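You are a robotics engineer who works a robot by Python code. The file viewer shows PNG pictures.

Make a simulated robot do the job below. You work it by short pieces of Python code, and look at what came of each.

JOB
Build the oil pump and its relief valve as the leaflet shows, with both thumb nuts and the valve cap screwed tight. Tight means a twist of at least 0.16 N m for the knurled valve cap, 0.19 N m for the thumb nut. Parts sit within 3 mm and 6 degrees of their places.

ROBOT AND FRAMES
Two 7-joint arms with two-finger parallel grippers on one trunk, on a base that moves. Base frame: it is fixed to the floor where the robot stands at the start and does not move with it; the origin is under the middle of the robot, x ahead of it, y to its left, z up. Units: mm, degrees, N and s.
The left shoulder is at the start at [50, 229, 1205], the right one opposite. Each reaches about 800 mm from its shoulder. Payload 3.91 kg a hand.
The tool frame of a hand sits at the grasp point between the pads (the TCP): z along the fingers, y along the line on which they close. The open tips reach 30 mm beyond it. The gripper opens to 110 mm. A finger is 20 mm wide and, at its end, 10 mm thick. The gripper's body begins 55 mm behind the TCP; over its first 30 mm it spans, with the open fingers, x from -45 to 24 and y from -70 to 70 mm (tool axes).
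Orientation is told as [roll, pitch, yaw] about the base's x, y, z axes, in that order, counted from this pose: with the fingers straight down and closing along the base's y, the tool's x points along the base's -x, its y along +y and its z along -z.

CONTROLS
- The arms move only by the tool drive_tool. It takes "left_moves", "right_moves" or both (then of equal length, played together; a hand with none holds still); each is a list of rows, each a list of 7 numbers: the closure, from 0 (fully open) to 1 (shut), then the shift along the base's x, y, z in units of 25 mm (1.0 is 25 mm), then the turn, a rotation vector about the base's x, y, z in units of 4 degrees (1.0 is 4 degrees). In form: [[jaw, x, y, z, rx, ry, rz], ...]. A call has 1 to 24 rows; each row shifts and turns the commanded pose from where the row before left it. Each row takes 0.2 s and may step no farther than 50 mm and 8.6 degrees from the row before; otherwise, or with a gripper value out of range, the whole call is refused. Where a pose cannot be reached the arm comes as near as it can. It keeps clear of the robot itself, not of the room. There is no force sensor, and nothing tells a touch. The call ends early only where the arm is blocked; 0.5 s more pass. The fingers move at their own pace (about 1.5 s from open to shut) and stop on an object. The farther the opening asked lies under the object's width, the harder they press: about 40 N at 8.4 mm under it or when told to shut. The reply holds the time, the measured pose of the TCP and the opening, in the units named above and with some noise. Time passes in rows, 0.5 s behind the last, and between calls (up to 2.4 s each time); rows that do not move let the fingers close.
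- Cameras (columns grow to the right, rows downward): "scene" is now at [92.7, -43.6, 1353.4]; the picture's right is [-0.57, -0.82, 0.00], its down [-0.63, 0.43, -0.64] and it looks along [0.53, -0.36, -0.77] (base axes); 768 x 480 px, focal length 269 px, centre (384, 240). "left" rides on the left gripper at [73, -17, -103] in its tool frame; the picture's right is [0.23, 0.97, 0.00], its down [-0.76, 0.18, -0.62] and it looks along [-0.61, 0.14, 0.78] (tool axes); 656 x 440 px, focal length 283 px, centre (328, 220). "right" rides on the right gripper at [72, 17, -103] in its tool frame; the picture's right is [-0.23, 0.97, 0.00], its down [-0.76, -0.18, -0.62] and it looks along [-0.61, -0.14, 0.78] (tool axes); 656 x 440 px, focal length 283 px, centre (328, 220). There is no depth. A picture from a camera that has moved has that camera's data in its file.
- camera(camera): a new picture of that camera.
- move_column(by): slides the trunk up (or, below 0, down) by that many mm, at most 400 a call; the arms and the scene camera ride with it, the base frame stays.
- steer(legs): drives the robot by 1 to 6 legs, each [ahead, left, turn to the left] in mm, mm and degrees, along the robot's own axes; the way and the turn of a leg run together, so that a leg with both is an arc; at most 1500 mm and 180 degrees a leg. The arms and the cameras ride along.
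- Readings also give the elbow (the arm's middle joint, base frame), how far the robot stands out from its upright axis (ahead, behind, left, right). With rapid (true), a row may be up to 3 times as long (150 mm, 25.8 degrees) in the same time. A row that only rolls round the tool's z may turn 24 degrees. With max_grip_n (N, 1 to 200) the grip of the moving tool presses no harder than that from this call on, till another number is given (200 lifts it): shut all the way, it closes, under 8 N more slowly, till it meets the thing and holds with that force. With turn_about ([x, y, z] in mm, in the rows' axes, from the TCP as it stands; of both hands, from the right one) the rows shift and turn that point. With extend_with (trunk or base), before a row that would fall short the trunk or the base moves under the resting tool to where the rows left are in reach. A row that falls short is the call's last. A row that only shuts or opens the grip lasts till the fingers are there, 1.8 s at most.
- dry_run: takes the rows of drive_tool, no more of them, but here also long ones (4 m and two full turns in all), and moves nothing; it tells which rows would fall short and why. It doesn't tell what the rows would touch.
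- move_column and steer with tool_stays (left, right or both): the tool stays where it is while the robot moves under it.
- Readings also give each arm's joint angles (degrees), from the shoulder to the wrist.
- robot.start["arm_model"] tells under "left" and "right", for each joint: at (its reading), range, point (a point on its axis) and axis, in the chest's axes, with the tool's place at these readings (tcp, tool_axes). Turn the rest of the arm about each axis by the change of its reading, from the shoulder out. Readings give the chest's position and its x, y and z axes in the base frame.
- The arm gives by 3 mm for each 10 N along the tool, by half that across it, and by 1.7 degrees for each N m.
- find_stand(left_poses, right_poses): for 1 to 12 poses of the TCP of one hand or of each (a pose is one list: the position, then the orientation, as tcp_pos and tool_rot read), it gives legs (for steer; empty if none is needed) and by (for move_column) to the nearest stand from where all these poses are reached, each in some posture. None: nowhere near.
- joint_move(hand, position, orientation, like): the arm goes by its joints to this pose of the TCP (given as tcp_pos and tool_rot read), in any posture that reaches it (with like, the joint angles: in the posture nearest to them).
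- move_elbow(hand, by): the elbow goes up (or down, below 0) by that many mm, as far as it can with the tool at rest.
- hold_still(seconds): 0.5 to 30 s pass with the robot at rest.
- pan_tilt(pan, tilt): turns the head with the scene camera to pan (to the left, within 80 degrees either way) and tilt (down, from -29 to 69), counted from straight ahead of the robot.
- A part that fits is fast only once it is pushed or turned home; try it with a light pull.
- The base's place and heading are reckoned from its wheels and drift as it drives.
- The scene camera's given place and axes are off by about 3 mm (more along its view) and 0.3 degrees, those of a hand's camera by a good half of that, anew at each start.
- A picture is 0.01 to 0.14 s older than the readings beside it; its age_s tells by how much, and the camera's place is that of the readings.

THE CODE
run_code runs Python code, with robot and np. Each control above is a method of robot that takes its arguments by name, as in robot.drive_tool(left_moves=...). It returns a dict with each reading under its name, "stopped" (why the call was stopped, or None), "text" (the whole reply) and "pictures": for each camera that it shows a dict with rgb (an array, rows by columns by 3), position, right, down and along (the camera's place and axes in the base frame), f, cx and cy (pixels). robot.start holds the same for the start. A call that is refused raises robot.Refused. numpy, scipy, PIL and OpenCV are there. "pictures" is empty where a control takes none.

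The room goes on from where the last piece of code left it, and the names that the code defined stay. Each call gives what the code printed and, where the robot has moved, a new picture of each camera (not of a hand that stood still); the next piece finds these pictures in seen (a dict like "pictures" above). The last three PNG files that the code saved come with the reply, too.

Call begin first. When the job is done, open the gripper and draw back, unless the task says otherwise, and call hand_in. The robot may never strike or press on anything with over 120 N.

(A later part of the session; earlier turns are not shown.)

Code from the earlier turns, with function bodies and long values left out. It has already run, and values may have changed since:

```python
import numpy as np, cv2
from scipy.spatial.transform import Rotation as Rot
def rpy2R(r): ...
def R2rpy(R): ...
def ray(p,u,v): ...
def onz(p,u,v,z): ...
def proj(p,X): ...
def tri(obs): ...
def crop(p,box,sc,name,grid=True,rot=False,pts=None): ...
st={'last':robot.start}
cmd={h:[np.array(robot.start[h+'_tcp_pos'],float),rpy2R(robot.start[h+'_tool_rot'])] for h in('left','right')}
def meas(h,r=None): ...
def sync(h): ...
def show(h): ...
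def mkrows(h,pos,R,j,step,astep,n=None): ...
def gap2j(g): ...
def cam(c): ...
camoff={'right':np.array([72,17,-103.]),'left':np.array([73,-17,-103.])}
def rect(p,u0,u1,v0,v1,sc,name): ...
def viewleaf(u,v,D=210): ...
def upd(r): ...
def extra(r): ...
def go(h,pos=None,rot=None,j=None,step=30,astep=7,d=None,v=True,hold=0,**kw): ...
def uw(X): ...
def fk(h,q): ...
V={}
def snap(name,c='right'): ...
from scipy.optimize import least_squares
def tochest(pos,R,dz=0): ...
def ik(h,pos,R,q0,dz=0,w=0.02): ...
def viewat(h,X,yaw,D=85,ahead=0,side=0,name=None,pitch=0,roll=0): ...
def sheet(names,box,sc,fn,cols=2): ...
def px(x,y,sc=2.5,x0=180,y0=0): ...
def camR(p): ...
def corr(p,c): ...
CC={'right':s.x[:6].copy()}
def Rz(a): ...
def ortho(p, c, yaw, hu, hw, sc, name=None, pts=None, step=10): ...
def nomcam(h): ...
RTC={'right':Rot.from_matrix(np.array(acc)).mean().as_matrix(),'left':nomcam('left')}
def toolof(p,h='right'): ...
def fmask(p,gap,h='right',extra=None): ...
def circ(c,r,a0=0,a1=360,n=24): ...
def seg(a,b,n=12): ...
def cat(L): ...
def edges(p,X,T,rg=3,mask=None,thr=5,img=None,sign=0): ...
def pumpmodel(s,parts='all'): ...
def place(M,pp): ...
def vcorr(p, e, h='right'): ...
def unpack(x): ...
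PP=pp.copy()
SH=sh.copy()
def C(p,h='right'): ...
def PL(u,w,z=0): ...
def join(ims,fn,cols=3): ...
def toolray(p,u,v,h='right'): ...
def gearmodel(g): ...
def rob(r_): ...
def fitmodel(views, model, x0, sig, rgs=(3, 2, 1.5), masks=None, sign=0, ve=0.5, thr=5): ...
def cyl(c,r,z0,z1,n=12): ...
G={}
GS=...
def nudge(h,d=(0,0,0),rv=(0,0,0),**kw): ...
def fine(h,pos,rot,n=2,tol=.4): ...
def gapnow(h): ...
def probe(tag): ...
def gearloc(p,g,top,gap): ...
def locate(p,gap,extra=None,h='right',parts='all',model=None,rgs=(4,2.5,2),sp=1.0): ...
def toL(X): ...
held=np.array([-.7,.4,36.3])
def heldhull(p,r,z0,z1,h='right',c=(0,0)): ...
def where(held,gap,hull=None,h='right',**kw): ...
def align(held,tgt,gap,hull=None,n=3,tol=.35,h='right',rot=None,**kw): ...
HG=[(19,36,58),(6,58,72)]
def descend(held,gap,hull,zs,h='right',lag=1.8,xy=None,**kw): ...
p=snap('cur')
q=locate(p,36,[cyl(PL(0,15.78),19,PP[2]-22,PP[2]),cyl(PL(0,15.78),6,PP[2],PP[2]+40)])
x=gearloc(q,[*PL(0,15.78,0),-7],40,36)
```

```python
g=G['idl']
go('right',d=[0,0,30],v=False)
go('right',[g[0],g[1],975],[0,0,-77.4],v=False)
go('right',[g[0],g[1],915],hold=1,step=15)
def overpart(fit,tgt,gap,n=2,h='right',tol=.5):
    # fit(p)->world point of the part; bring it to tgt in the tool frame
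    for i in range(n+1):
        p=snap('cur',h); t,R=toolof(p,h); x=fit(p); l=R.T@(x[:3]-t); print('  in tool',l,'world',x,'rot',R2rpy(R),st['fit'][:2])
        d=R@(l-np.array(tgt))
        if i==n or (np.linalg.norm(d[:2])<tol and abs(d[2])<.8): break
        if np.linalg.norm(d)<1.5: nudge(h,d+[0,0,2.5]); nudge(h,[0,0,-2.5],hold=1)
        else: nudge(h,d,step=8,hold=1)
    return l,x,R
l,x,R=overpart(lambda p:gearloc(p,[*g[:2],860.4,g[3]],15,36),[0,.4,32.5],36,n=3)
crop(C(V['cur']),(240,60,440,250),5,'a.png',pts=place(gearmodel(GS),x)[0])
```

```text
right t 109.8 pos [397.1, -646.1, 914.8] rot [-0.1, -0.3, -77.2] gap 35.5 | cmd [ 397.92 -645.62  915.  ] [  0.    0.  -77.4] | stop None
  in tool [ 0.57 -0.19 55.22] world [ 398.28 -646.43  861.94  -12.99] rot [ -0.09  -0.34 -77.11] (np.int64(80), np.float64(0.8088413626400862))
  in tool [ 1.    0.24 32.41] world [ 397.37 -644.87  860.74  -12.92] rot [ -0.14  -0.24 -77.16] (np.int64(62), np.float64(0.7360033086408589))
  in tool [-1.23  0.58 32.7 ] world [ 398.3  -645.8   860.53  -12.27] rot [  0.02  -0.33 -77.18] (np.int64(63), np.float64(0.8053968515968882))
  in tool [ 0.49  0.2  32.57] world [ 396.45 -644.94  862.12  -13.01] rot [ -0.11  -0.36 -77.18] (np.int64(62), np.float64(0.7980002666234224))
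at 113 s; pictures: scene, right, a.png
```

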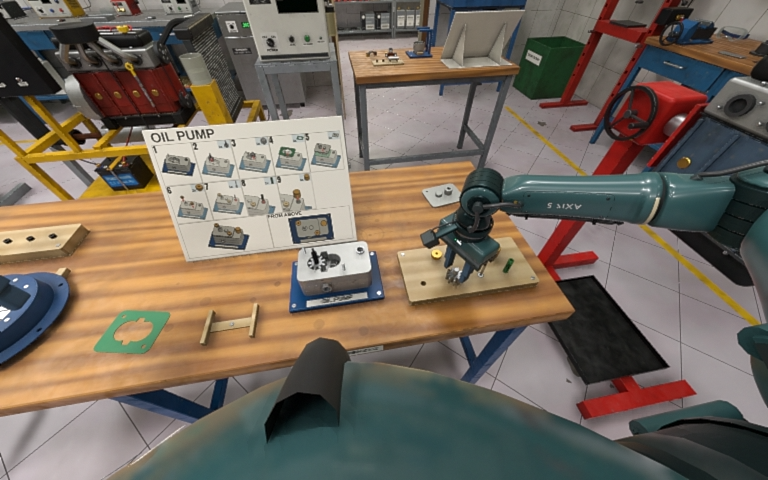

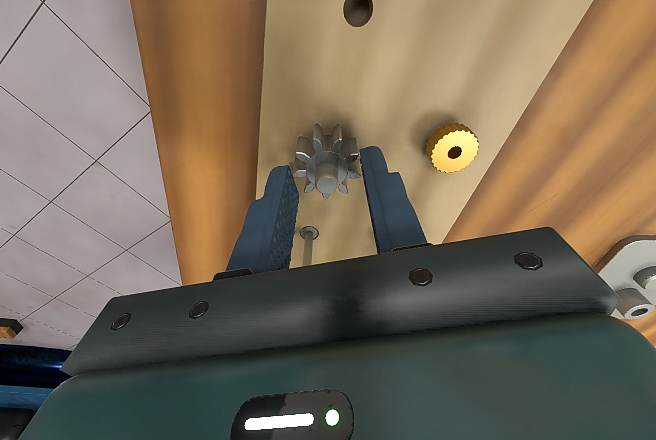

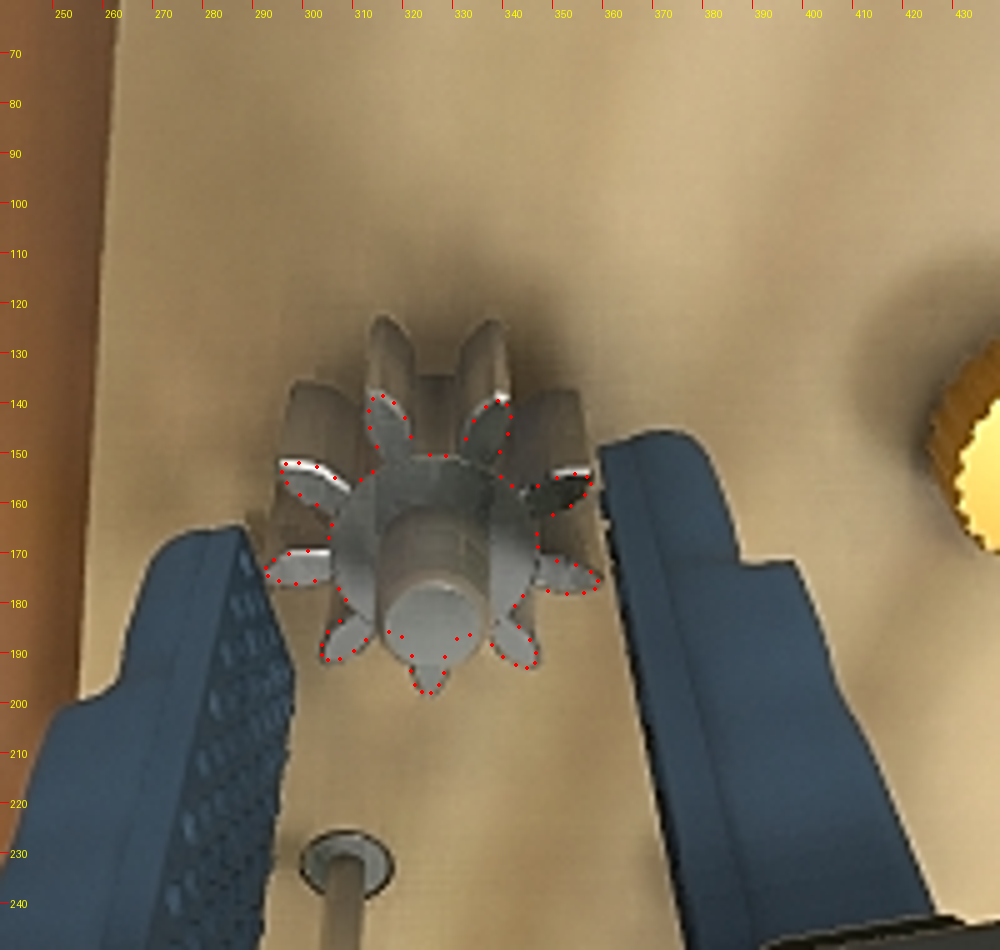

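```python
V['g2_pre']=V['cur']; ph_rel=-12.3-R2rpy(R)[2]
go('right',j=1,max_grip_n=30)
go('right',d=[0,0,24],step=4,v=False)
go('right',d=[0,0,90],step=20)
yaw2=15.4+PP[3]-ph_rel-40; print('yaw',yaw2)
B=PL(0,-15.78)
go('right',[B[0],B[1],1000],[0,0,yaw2],step=25,hold=1)
held=np.array([.4,.4,32.5]); HG=[(19,32,55),(6,55,69)]
L,R=where(held,11,HG); q=st['q']; t,R=toolof(q)
x=fitmodel([C(q)],lambda x:place(gearmodel(GS),x),[*(t+R@held),yaw2+ph_rel],[1,1,.3,3],masks=[fmask(q,12)],ve=0); print(R.T@(x[:3]-t),(x[3]-PP[3])%40,st['fit'][:2])
crop(C(q),(220,20,460,240),5,'a.png',pts=np.r_[st['locpts'],place(gearmodel(GS),[*(t+R@held),yaw2+ph_rel])[0]])
```

```text
right t 114.8 pos [396.8, -646.2, 893.4] rot [0.2, -0.6, -77.2] gap 11.0 | cmd [ 397.29 -645.56  892.16] [  0.    0.  -77.4] | stop None
right t 117.7 pos [395.1, -646.8, 1008.1] rot [0.4, -0.6, -77.2] gap 11.0 | cmd [ 397.29 -645.56 1006.16] [  0.    0.  -77.4] | stop None
yaw -101.47316872151663
right t 120.7 pos [511.1, -396.9, 998.7] rot [0.2, -0.4, -101.6] gap 11.0 | cmd [ 511.4  -399.67 1000.  ] [   0.      0.   -101.47] | stop None
  part [ -0.43 -13.83  79.01] rot [   0.02   -0.47 -101.21] cmd-act [ 0.83 -1.81 -0.05] (132, 0.63)
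[ 0.62  0.92 32.47] 17.465118405140146 (np.int64(22), np.float64(0.7599520385672991))
at 121 s; pictures: scene, right, a.png
```

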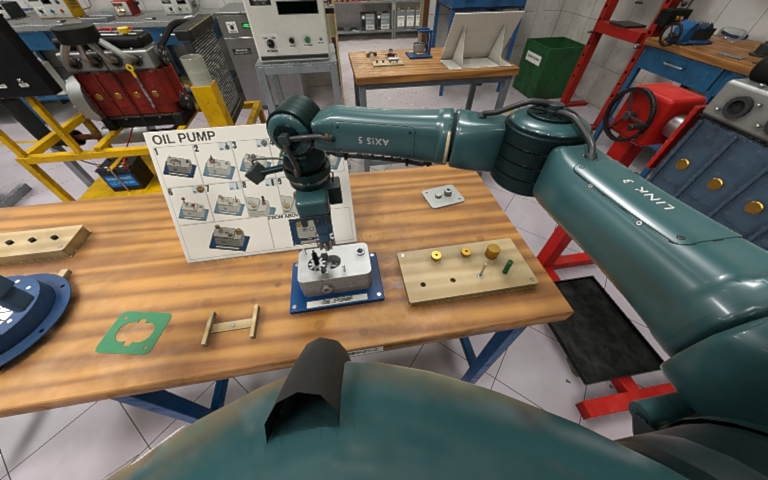

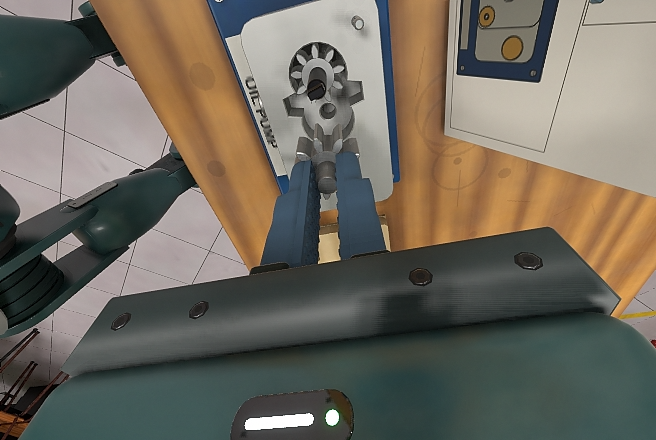

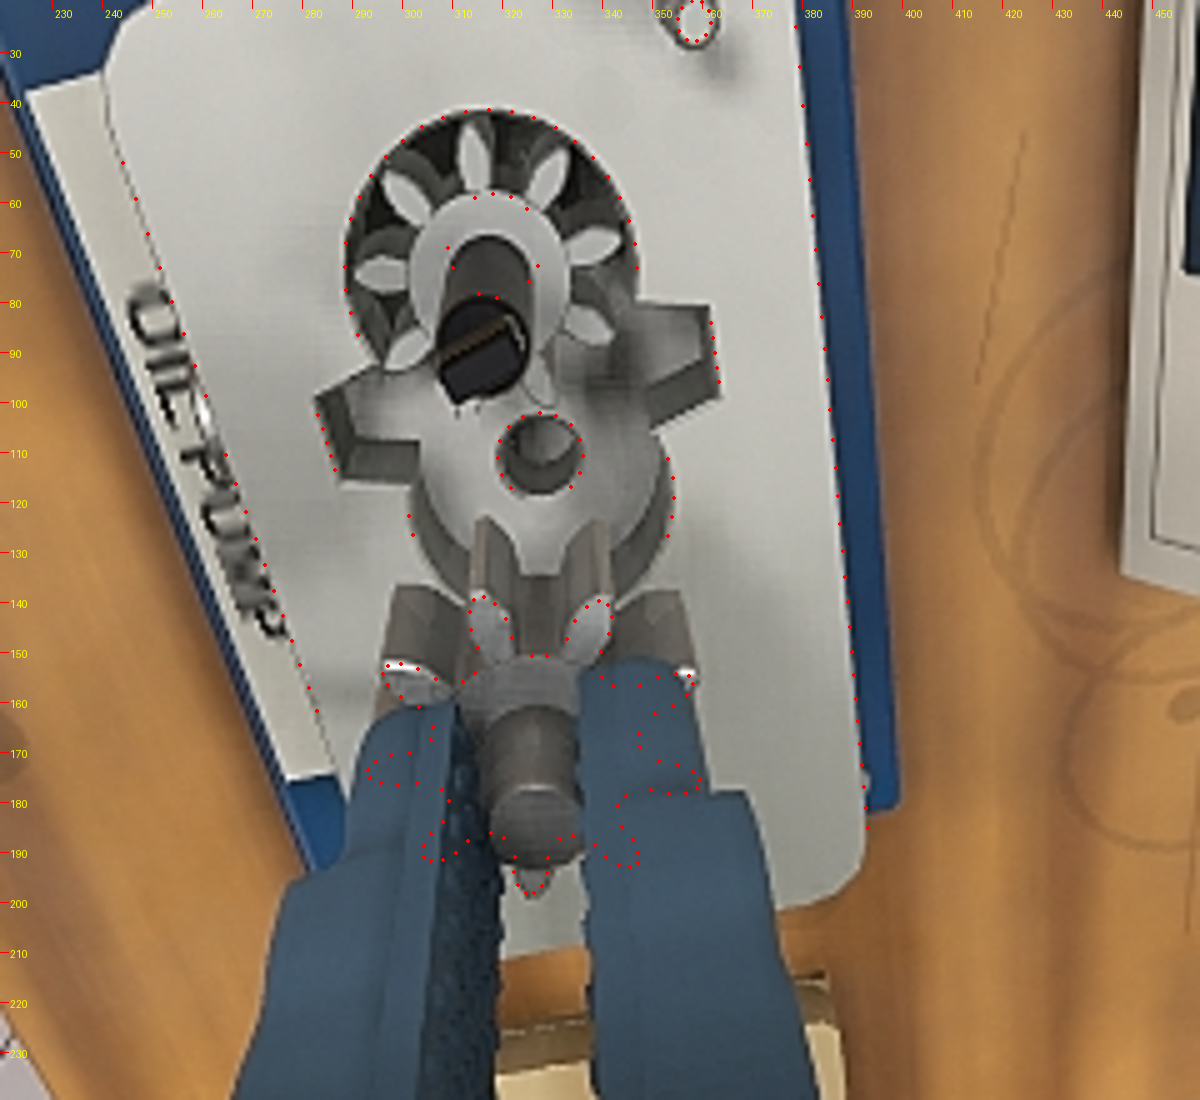

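```python
held=np.array([.55,.75,32.5])
nudge('right',[0,0,0],[0,0,-1.0])
align(held,[0,-15.78,26],11,HG)
crop(C(st['q']),(220,20,460,240),4,'a.png',pts=st['locpts'])
descend(held,11,HG,[19,14,9,4,0],xy=[0,-15.78])
crop(C(st['q']),(220,20,460,240),4,'b.png',pts=st['locpts'])
```

```text
part [  0.12 -14.87  78.87] rot [  -0.01   -0.46 -102.12] cmd-act [ 0.63 -0.62  0.08] (132, 0.6)
  part [  0.2  -16.04  24.96] rot [   0.09   -0.52 -102.31] cmd-act [ 0.48 -0.4   1.12] (102, 0.59)
  part [  0.2  -16.04  24.98] rot [   0.09   -0.52 -102.31] cmd-act [ 0.48 -0.4   1.1 ] (101, 0.57)
  part [  0.53 -16.09  18.46] rot [   0.03   -0.45 -102.28] cmd-act [ 0.12 -0.3   1.64] (108, 0.65)
  part [  0.63 -16.04  13.87] rot [   0.1    -0.52 -102.3 ] cmd-act [-0.26 -0.21  1.23] (109, 0.59)
  part [  0.55 -15.99   9.14] rot [  -0.01   -0.43 -102.3 ] cmd-act [-0.62 -0.06  0.96] (106, 0.58)
  part [ -0.1  -15.6    3.69] rot [   0.09   -0.56 -102.31] cmd-act [-0.24 -0.39  1.42] (93, 0.66)
  part [  0.01 -15.65  -0.27] rot [   0.09   -0.55 -102.31] cmd-act [-0.35 -0.33  1.37] (106, 0.8)
at 128 s; pictures: scene, right, a.png, b.png
```

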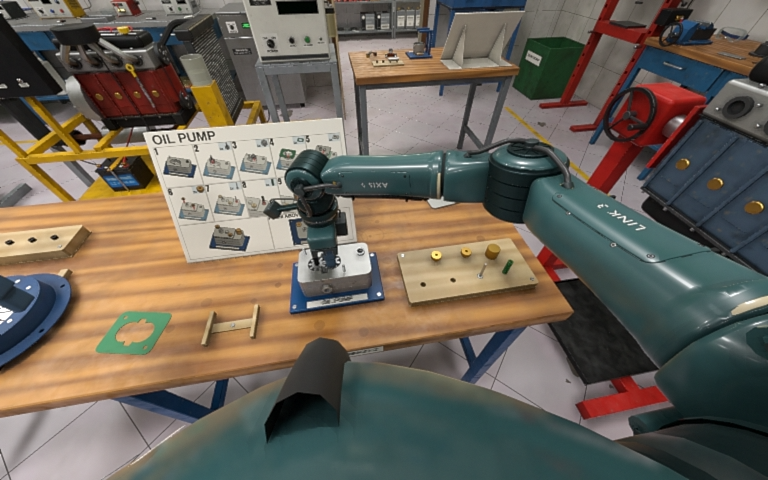

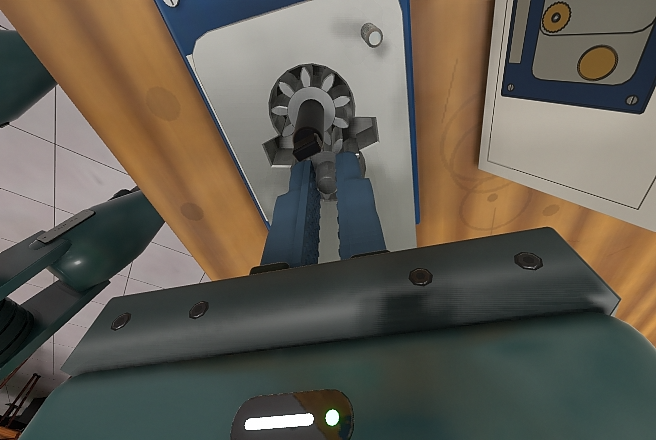

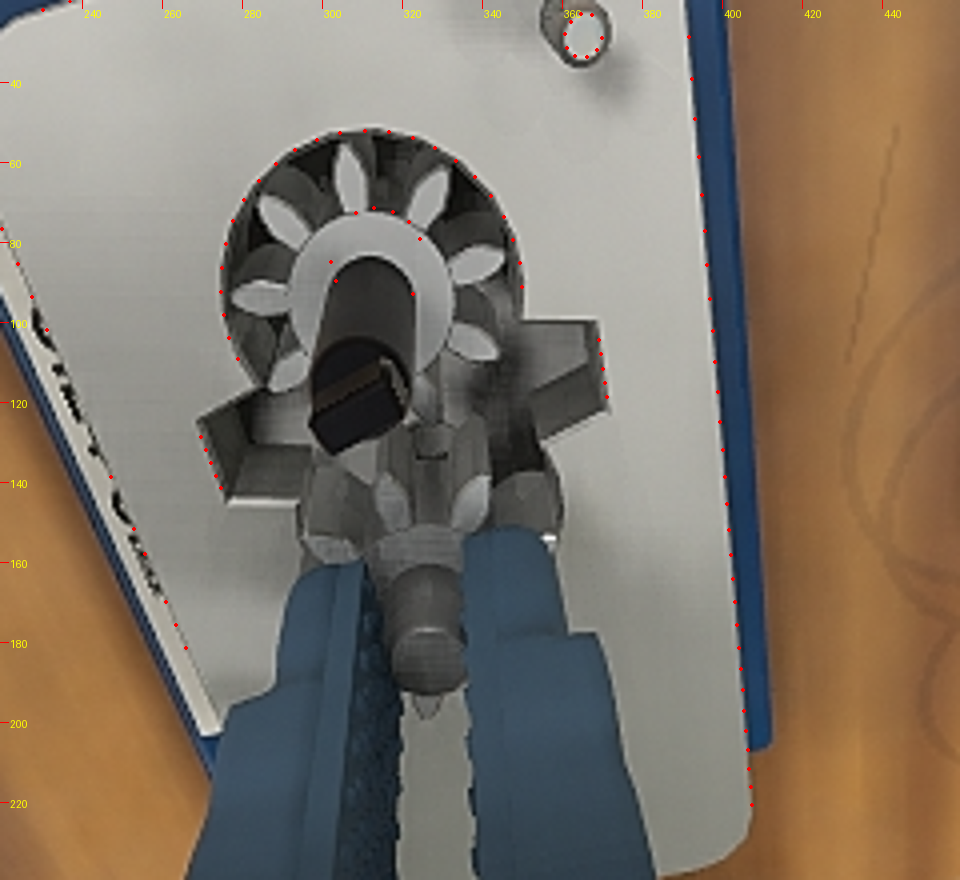

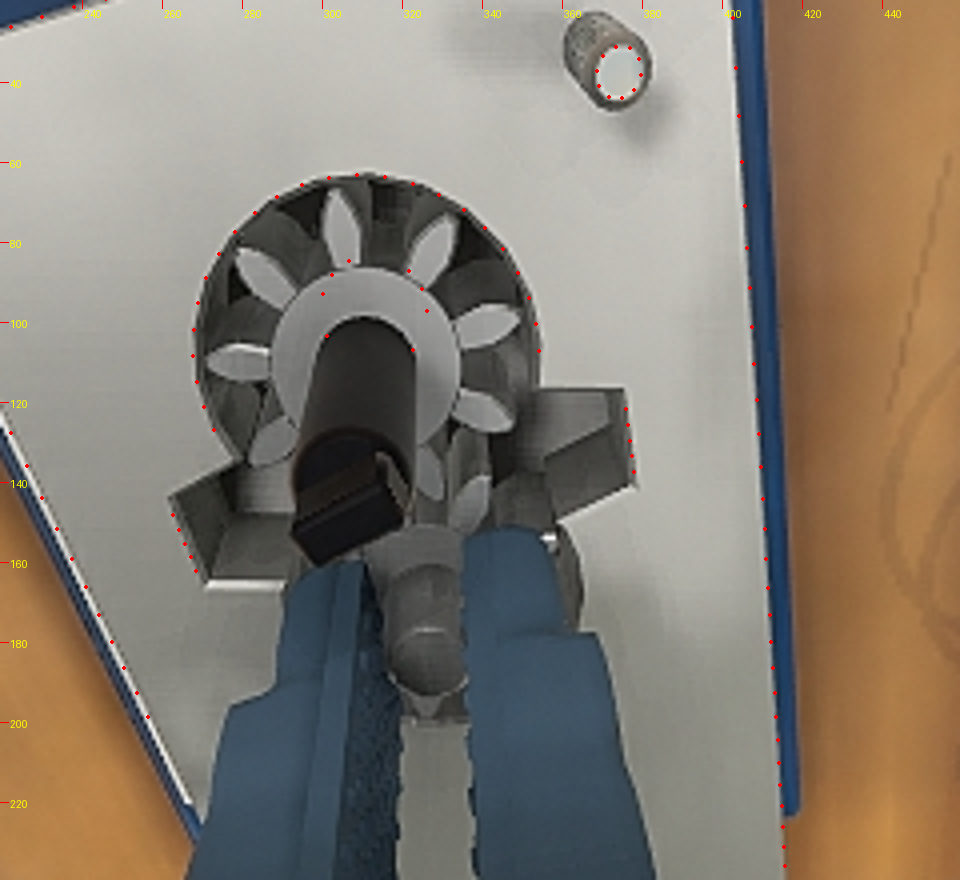

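```python
nudge('right',[0,0,-1.5],hold=1); where(held,11,HG)
go('right',j=gap2j(22),v=False); show('right')
go('right',d=[0,0,55],step=12,v=False)
go('right',PL(0,0,90),[0,0,-12],j=0,hold=2,astep=8)
def pumpmodel2(s):  # with gears in
    uf,ub,wl,wr,c,Rp,un,rb,zb,su,sw,sz,sr,vu,vw,vz,vr=s
    return cat([pumpmodel(s,'top'),circ([su,sw,sz],sr,n=10),circ([-su,-sw,sz],sr,n=10),circ([vu,vw,vz],vr,n=16)])
p=snap('gears'); q=locate(p,110,[cyl(PL(0,15.78),6,PP[2],PP[2]+40)],model=place(pumpmodel2(SH),PP)); print(st['loc'])
x=gearloc(q,[*PL(0,15.78,0),-7.4],40,110); print(toL(x[:3]),x[3]-PP[3],st['fit'][:2])
x2=gearloc(q,[*PL(0,-15.78,0),3.4],15,110); print(toL(x2[:3]),x2[3]-PP[3],st['fit'][:2])
ortho(C(q),PL(0,0),-12,60,80,9,'a.png')
```

```text
part [  0.35 -15.67  -1.92] rot [   0.2    -0.43 -102.3 ] cmd-act [-0.63 -0.25  1.52] (105, 0.75)
right t 128.6 pos [510.7, -399.8, 920.5] rot [0.1, -0.5, -102.4] gap 22.1 | cmd [ 510.19 -399.86  920.65] [   0.      0.   -102.47] | stop None
right t 133.0 pos [515.2, -383.4, 978.2] rot [0.1, -0.4, -11.6] gap 110.2 | cmd [ 514.68 -384.24  978.54] [  0.   0. -12.] | stop None
(172, 0.42, array([-0.23, -0.36, -1.35, -0.04, -0.01, -0.02]))
[-0.53 15.65  0.34] 4.688366483384563 (np.int64(75), np.float64(0.26589305119126183))
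[ -0.31 -15.57   0.6 ] 15.018440238645574 (np.int64(83), np.float64(0.2570830433280566))
at 133 s; pictures: scene, right, a.png
```

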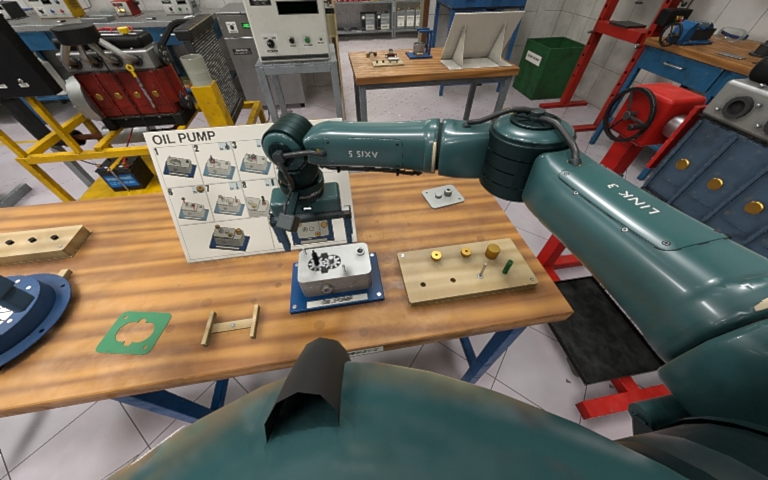

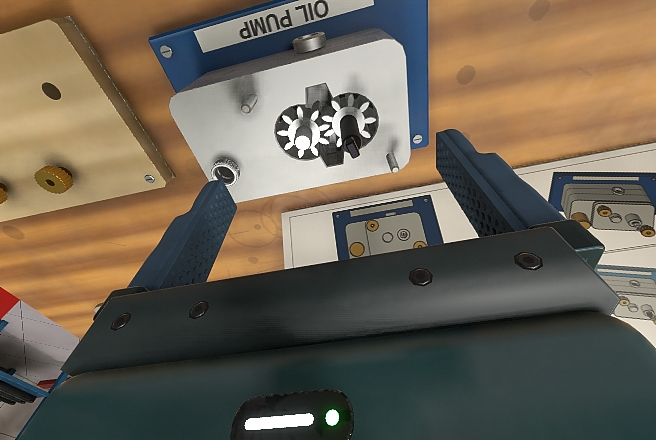

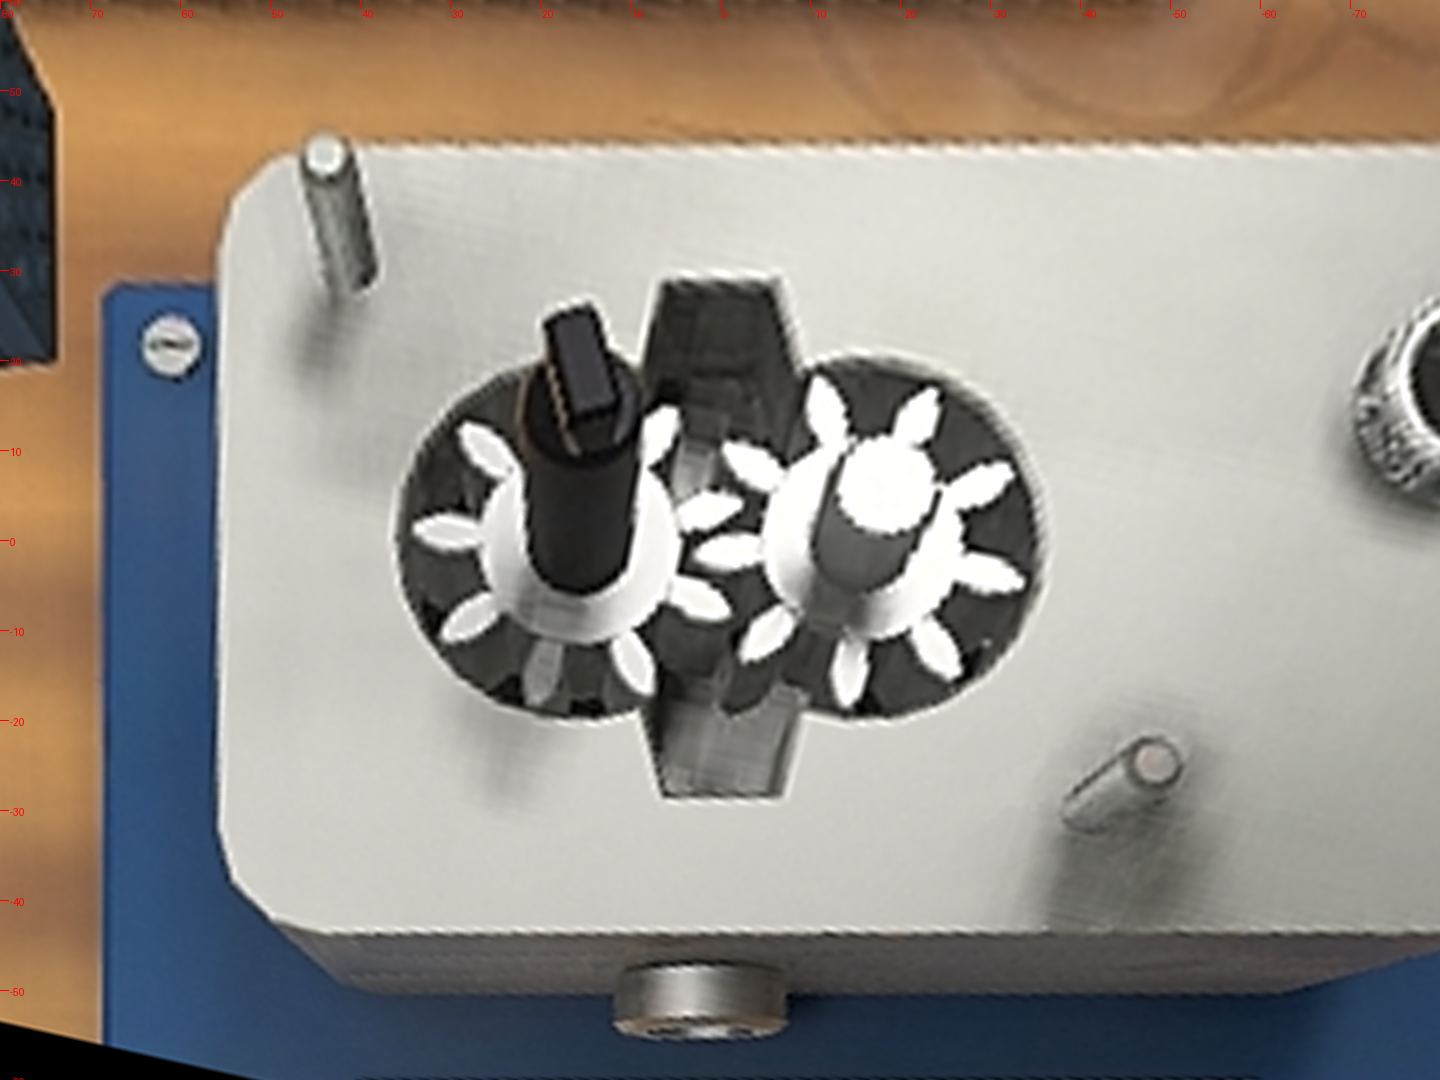

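```python
go('right',[470,-480,1030],v=False); go('right',[400,-720,1050],[0,0,-12])
GC=np.array([520,15,826.])
viewat('left',GC,0,120,name='k0'); print(st['last']['left_joint angles'])
viewat('left',GC,70,90,name='k1'); print(st['last']['left_joint angles'])
viewat('left',GC,160,90,name='k2'); print(st['last']['left_joint angles'])
go('left',[500,-100,1010],[0,0,120],v=False,astep=8)
for n,(yaw,D) in enumerate([(170,100),(125,90),(78,85),(30,90),(-12,90)]):
    if n==0: go('left',PL(0,0,130),[0,0,yaw],v=False,astep=8)
    viewat('left',PL(0,-10,0),yaw,D,name='l%d'%n); print(st['last']['left_joint angles'])
sheet(['k0','k1','k2'],(170,0,490,240),2.5,'a.png'); sheet(['l0','l1','l2','l4'],(170,0,490,240),2.5,'b.png')
```

```text
right t 136.6 pos [399.7, -720.4, 1047.3] rot [0.1, -0.4, -11.8] gap 110.2 | cmd [ 400. -720. 1050.] [  0.   0. -12.] | stop None
[101.1, 78.8, -115.8, 99.9, -90.2, 75.0, -147.5]
[94.9, 77.1, -115.2, 98.3, -92.0, 69.6, -76.8]
[91.4, 76.9, -112.2, 97.6, -92.4, 69.4, 13.2]
[97.1, 18.0, -104.2, 86.6, -82.5, 78.5, 69.0]
[94.0, 17.9, -103.2, 85.8, -85.1, 78.4, 23.7]
[92.5, 17.8, -102.0, 85.5, -86.8, 79.0, -23.0]
[92.0, 18.4, -100.4, 86.0, -87.4, 80.3, -71.1]
[93.0, 18.3, -101.4, 86.1, -86.5, 79.6, -112.8]
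at 156 s; pictures: scene, right, left, a.png, b.png
```

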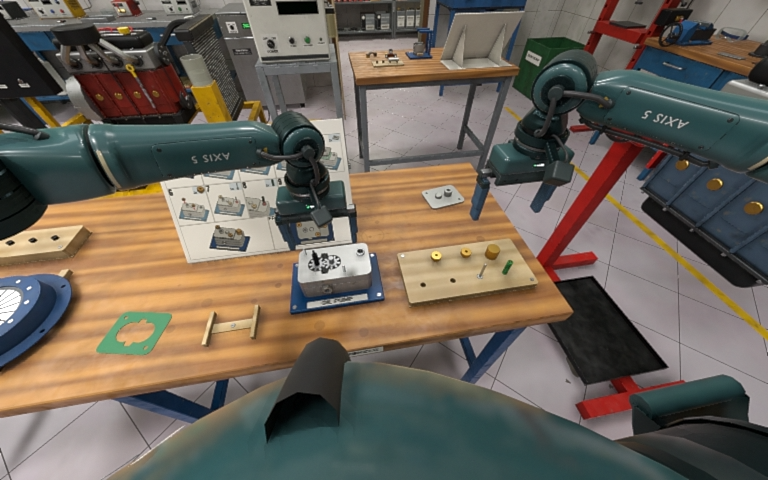

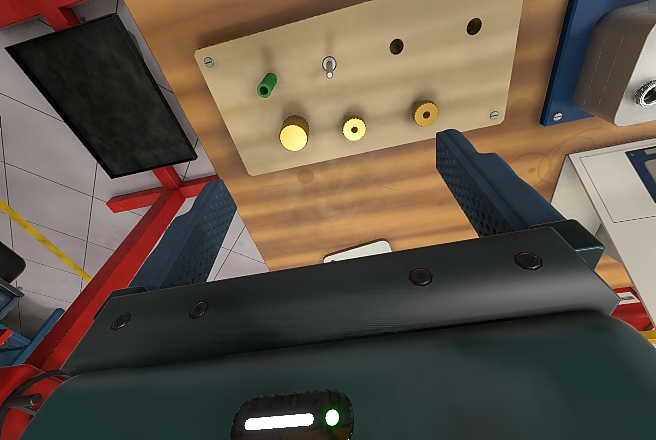

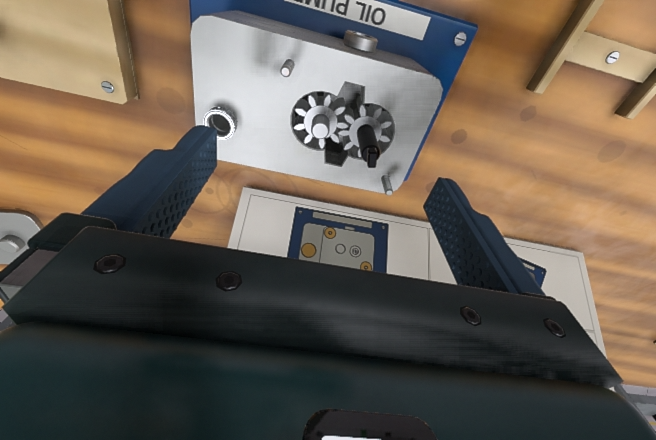

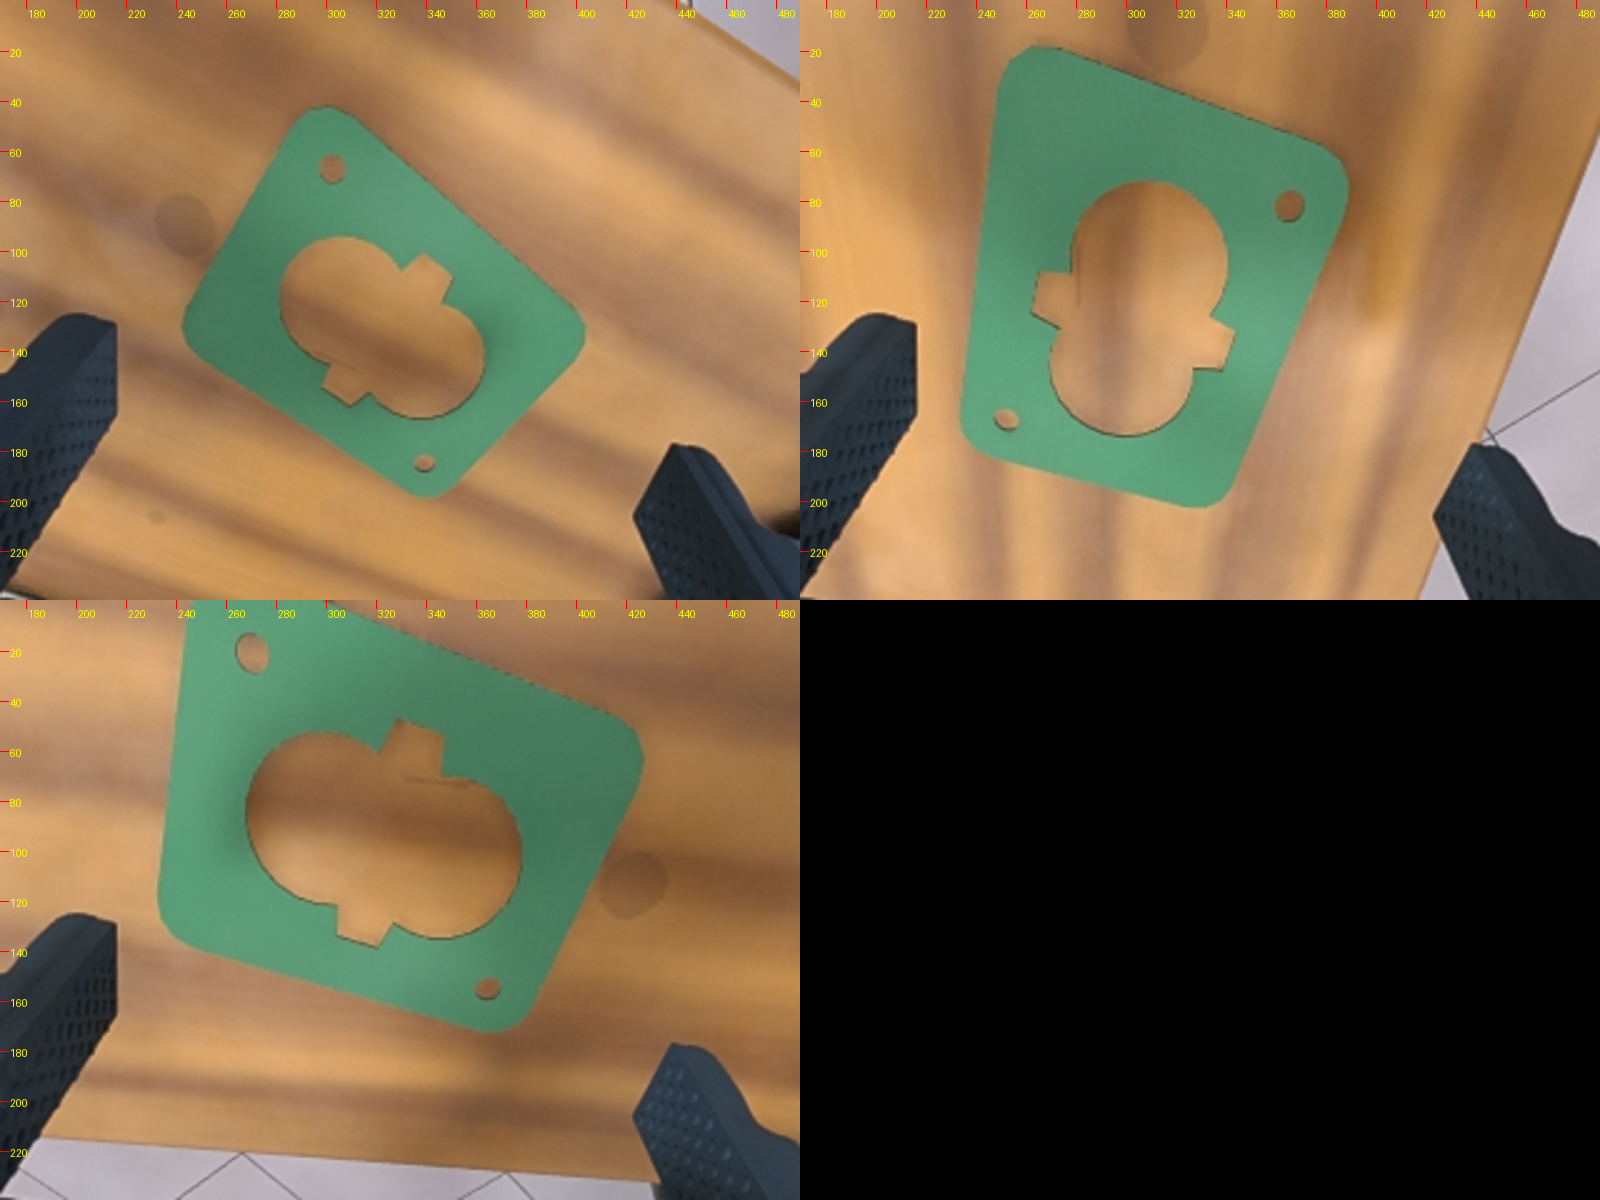

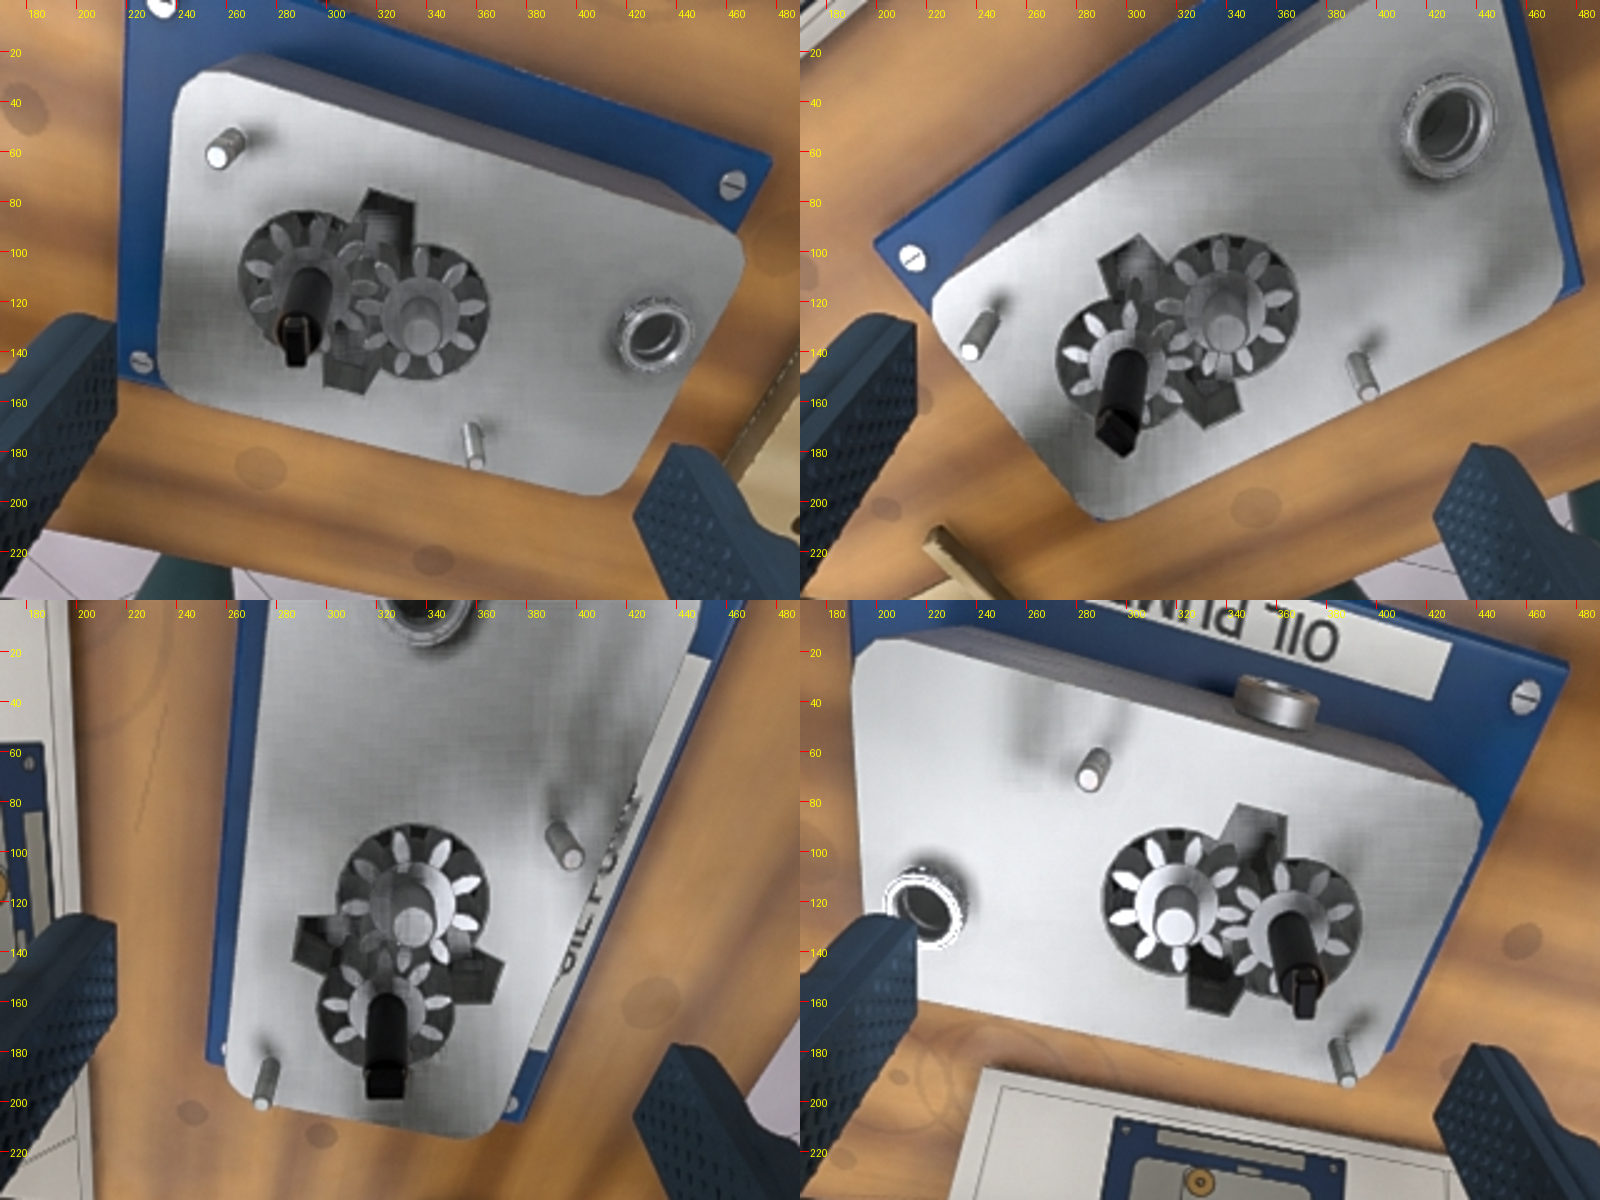

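```python
ln=['l%d'%i for i in range(5)]; allL=ln+['k0','k1','k2']
RTC['left']=Rot.from_matrix(np.array([V[n]['tcp'][1].T@camR(V[n]) for n in allL])).mean().as_matrix()
camoff['left']=np.mean([V[n]['tcp'][1].T@(V[n]['position']-V[n]['tcp'][0]) for n in allL],0); print(camoff['left'])
X,T=place(pumpmodel2(SH),PP); x=np.zeros(7+3+30)
shaft=[cyl(PL(0,15.78),6,PP[2],PP[2]+40)]
for rg in(6,4,2.5,2):
    def vw(x,i): return corr(vcorr(V[ln[i]],x[10+6*i:16+6*i]+np.r_[x[7:10],0,0,0],'left'),x[:7])
    Ms=[edges(vw(x,i),X,T,rg,fmask(V[ln[i]],110,'left',shaft)) for i in range(5)]
    def f(x): return np.r_[np.concatenate([rob(((proj(vw(x,i),X)-m)*nn).sum(1)[ok]/.5) for i,(m,nn,ok) in enumerate(Ms)]),x[:3]/1.7,x[3:6]/.2,x[6]/.4,x[7:10]/.7,(x[10:].reshape(-1,6)/[.6,.6,.6,.08,.08,.08]).ravel()]
    s=least_squares(f,x,max_nfev=20); x=s.x; print(np.sqrt(2*s.cost/len(s.fun)))
print(x[:7],x[7:10]); print(x[10:].reshape(-1,6)); CC['left']=x[:7].copy()
h1=tri([(C(V[n],'left'),*px(a,b,x0=170)) for n,a,b in(('k0',332,168),('k1',490,206),('k2',487,388))])
h2=tri([(C(V[n],'left'),*px(a,b,x0=170)) for n,a,b in(('k0',424,463),('k1',206,419),('k2',252,52))]); print(h1,h2)
def gaskmodel(s):
    hu,hw,Rp,su,sw,rh=s
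    return cat([seg([-hu,-42,0],[-hu,42,0],24),seg([hu,-42,0],[hu,42,0],24),seg([-30,hw,0],[30,hw,0],18),seg([-30,-hw,0],[30,-hw,0],18),circ([0,15.78,0],Rp,-10,190,24),circ([0,-15.78,0],Rp,170,370,24),circ([su,sw,0],rh,n=12),circ([-su,-sw,0],rh,n=12)])
def green(p):
    q=dict(p); a=p['rgb'].astype(np.float32); q['img']=(a[...,1]-a[...,0])[...,None]; return q
d=h2[0]-h1[0]; yw=np.degrees(np.arctan2(d[1],d[0])-np.arctan2(41,30))
vs=[green(C(V[n],'left')) for n in('k0','k1','k2')]
x=fitmodel(vs,lambda x:place(gaskmodel(x[4:]),x[:4]),[*(h1[0]+h2[0])/2,yw,44,56,20.5,30,41,3.7],[3,3,3,3,1,1,1,.1,.1,1],rgs=(5,3,2),masks=[fmask(p,110,'left') for p in vs]); print(x,st['fit'])
GK=x[:4].copy(); GKS=x[4:].copy()
crop(vs[1],(200,0,420,220),5,'a.png',pts=place(gaskmodel(GKS),GK)[0]+st['fit'][2][1])
```

```text
[  72.54  -16.93 -104.18]
0.8647147490289356
0.6137024449204211
0.5764076256419927
0.5612862405430097
[-0.37 -0.23  5.99  0.01 -0.11 -0.03  0.16] [-0.11 -0.02 -0.82]
[[ 0.32  0.17  0.24 -0.01 -0.02  0.02]
 [-0.44 -0.4  -1.41 -0.02  0.   -0.04]
 [-0.12  0.59  0.2   0.04 -0.01  0.  ]
 [ 0.3   0.06 -0.14 -0.   -0.    0.03]
 [-0.13 -0.43  0.52 -0.03  0.   -0.01]]
(array([494.68,  -8.89, 819.35]), [[0.4, -0.1], [-0.1, 0.2], [0.6, -0.1]]) (array([584.14,  41.51, 818.88]), [[0.2, -0.1], [-0.2, 0.2], [0.5, -0.1]])
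[539.22  16.15 820.81 -24.32  44.04  56.01  20.98  30.02  41.03   3.57] (np.int64(462), np.float64(0.20788457089153317), array([[-0.25,  0.05,  0.14],
       [-0.18, -0.25, -0.65],
       [ 0.43,  0.19,  0.56]]))
at 156 s; pictures: a.png
```

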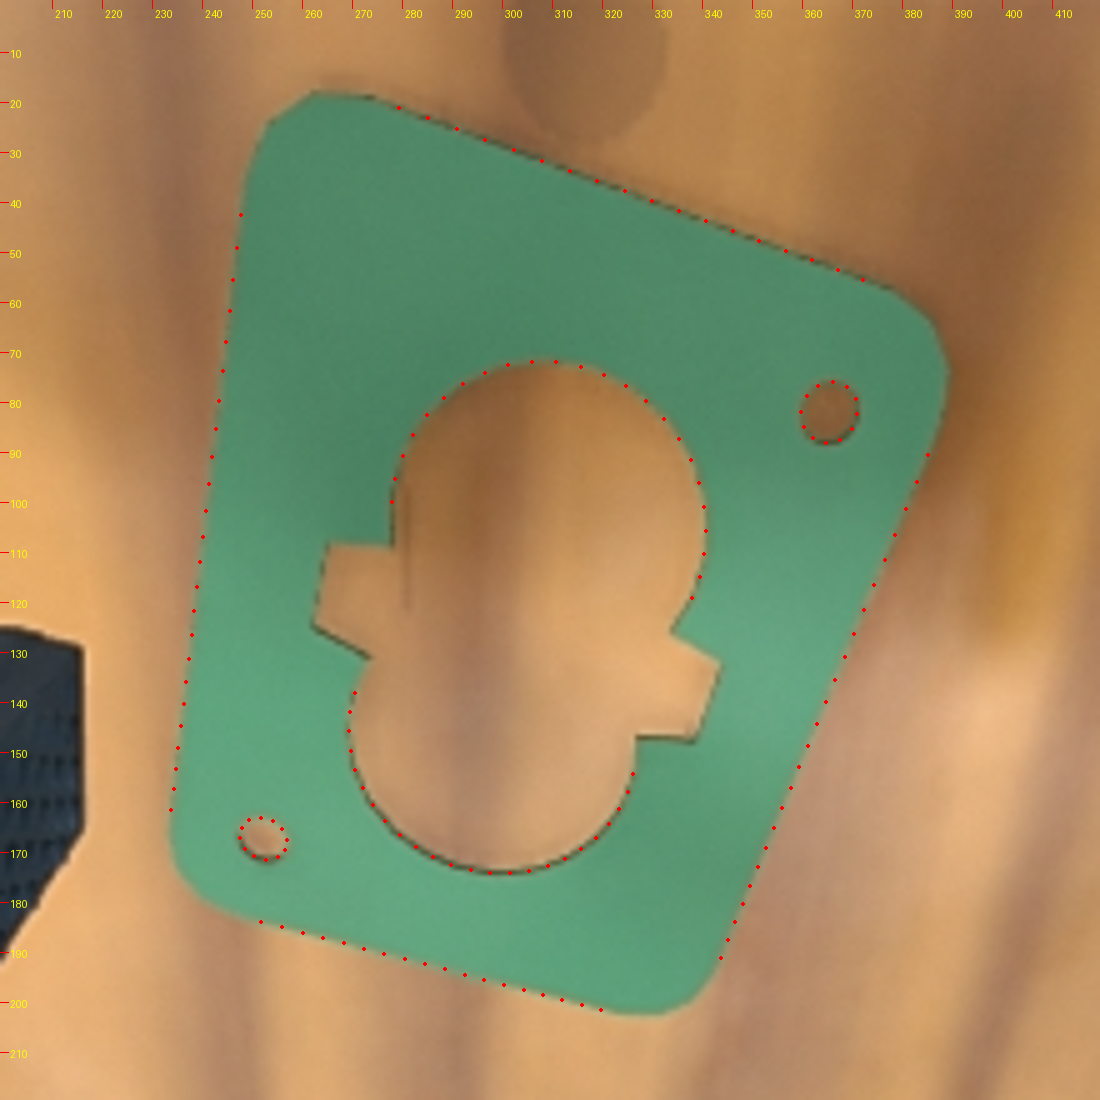

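```python
p=V['k1']
for (u,v,y) in[(216.3,128.5,-55.9),(216.3,164.5,-55.9),(439,177,55.9),(423,206,55.9)]:
    o,d=toolray(p,u,v,'left'); print(o+d*(y-o[1])/d[1])
def gaskloc(p,g,gap,h='left',sig=(3,3,3,2),rgs=(6,3,2),extra=None):
    return fitmodel([green(C(p,h))],lambda x:place(gaskmodel(GKS),x),g,sig,rgs=rgs,masks=[fmask(p,gap,h,extra)],ve=0)
go('left',[500,-150,1010],[0,0,30],v=False)
go('left',[GK[0],GK[1],930],[0,0,GK[3]+90],j=gap2j(102),hold=1)
l,x,R=overpart(lambda p:gaskloc(p,GK,102),[0,0,42],102,n=2,h='left')
crop(C(V['cur'],'left'),(190,40,480,260),5,'a.png',pts=place(gaskmodel(GKS),x)[0])
```

```text
[ 10.   -55.9   29.28]
[ -8.46 -55.9   28.54]
[ 9.88 55.9  29.33]
[-9.22 55.9  29.57]
left t 160.1 pos [539.5, 17.4, 930.2] rot [0.0, 0.0, 65.7] gap 101.8 | cmd [539.22  16.15 930.  ] [ 0.    0.   65.68] | stop None
  in tool [  1.57  -0.17 109.53] world [539.4   15.99 820.24 -24.21] rot [ 0.03  0.05 65.82] (np.int64(156), np.float64(0.1296973415947357))
  in tool [-0.95  2.51 43.21] world [537.87  16.45 820.1  -26.37] rot [ 0.05 -0.06 65.63] (np.int64(6), np.float64(0.4755248927167455))
  in tool [ 1.28 -1.88 44.37] world [538.86  15.57 818.4  -24.36] rot [-0.06 -0.13 65.64] (np.int64(6), np.float64(0.5320301273815214))
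at 163 s; pictures: scene, left, a.png
```

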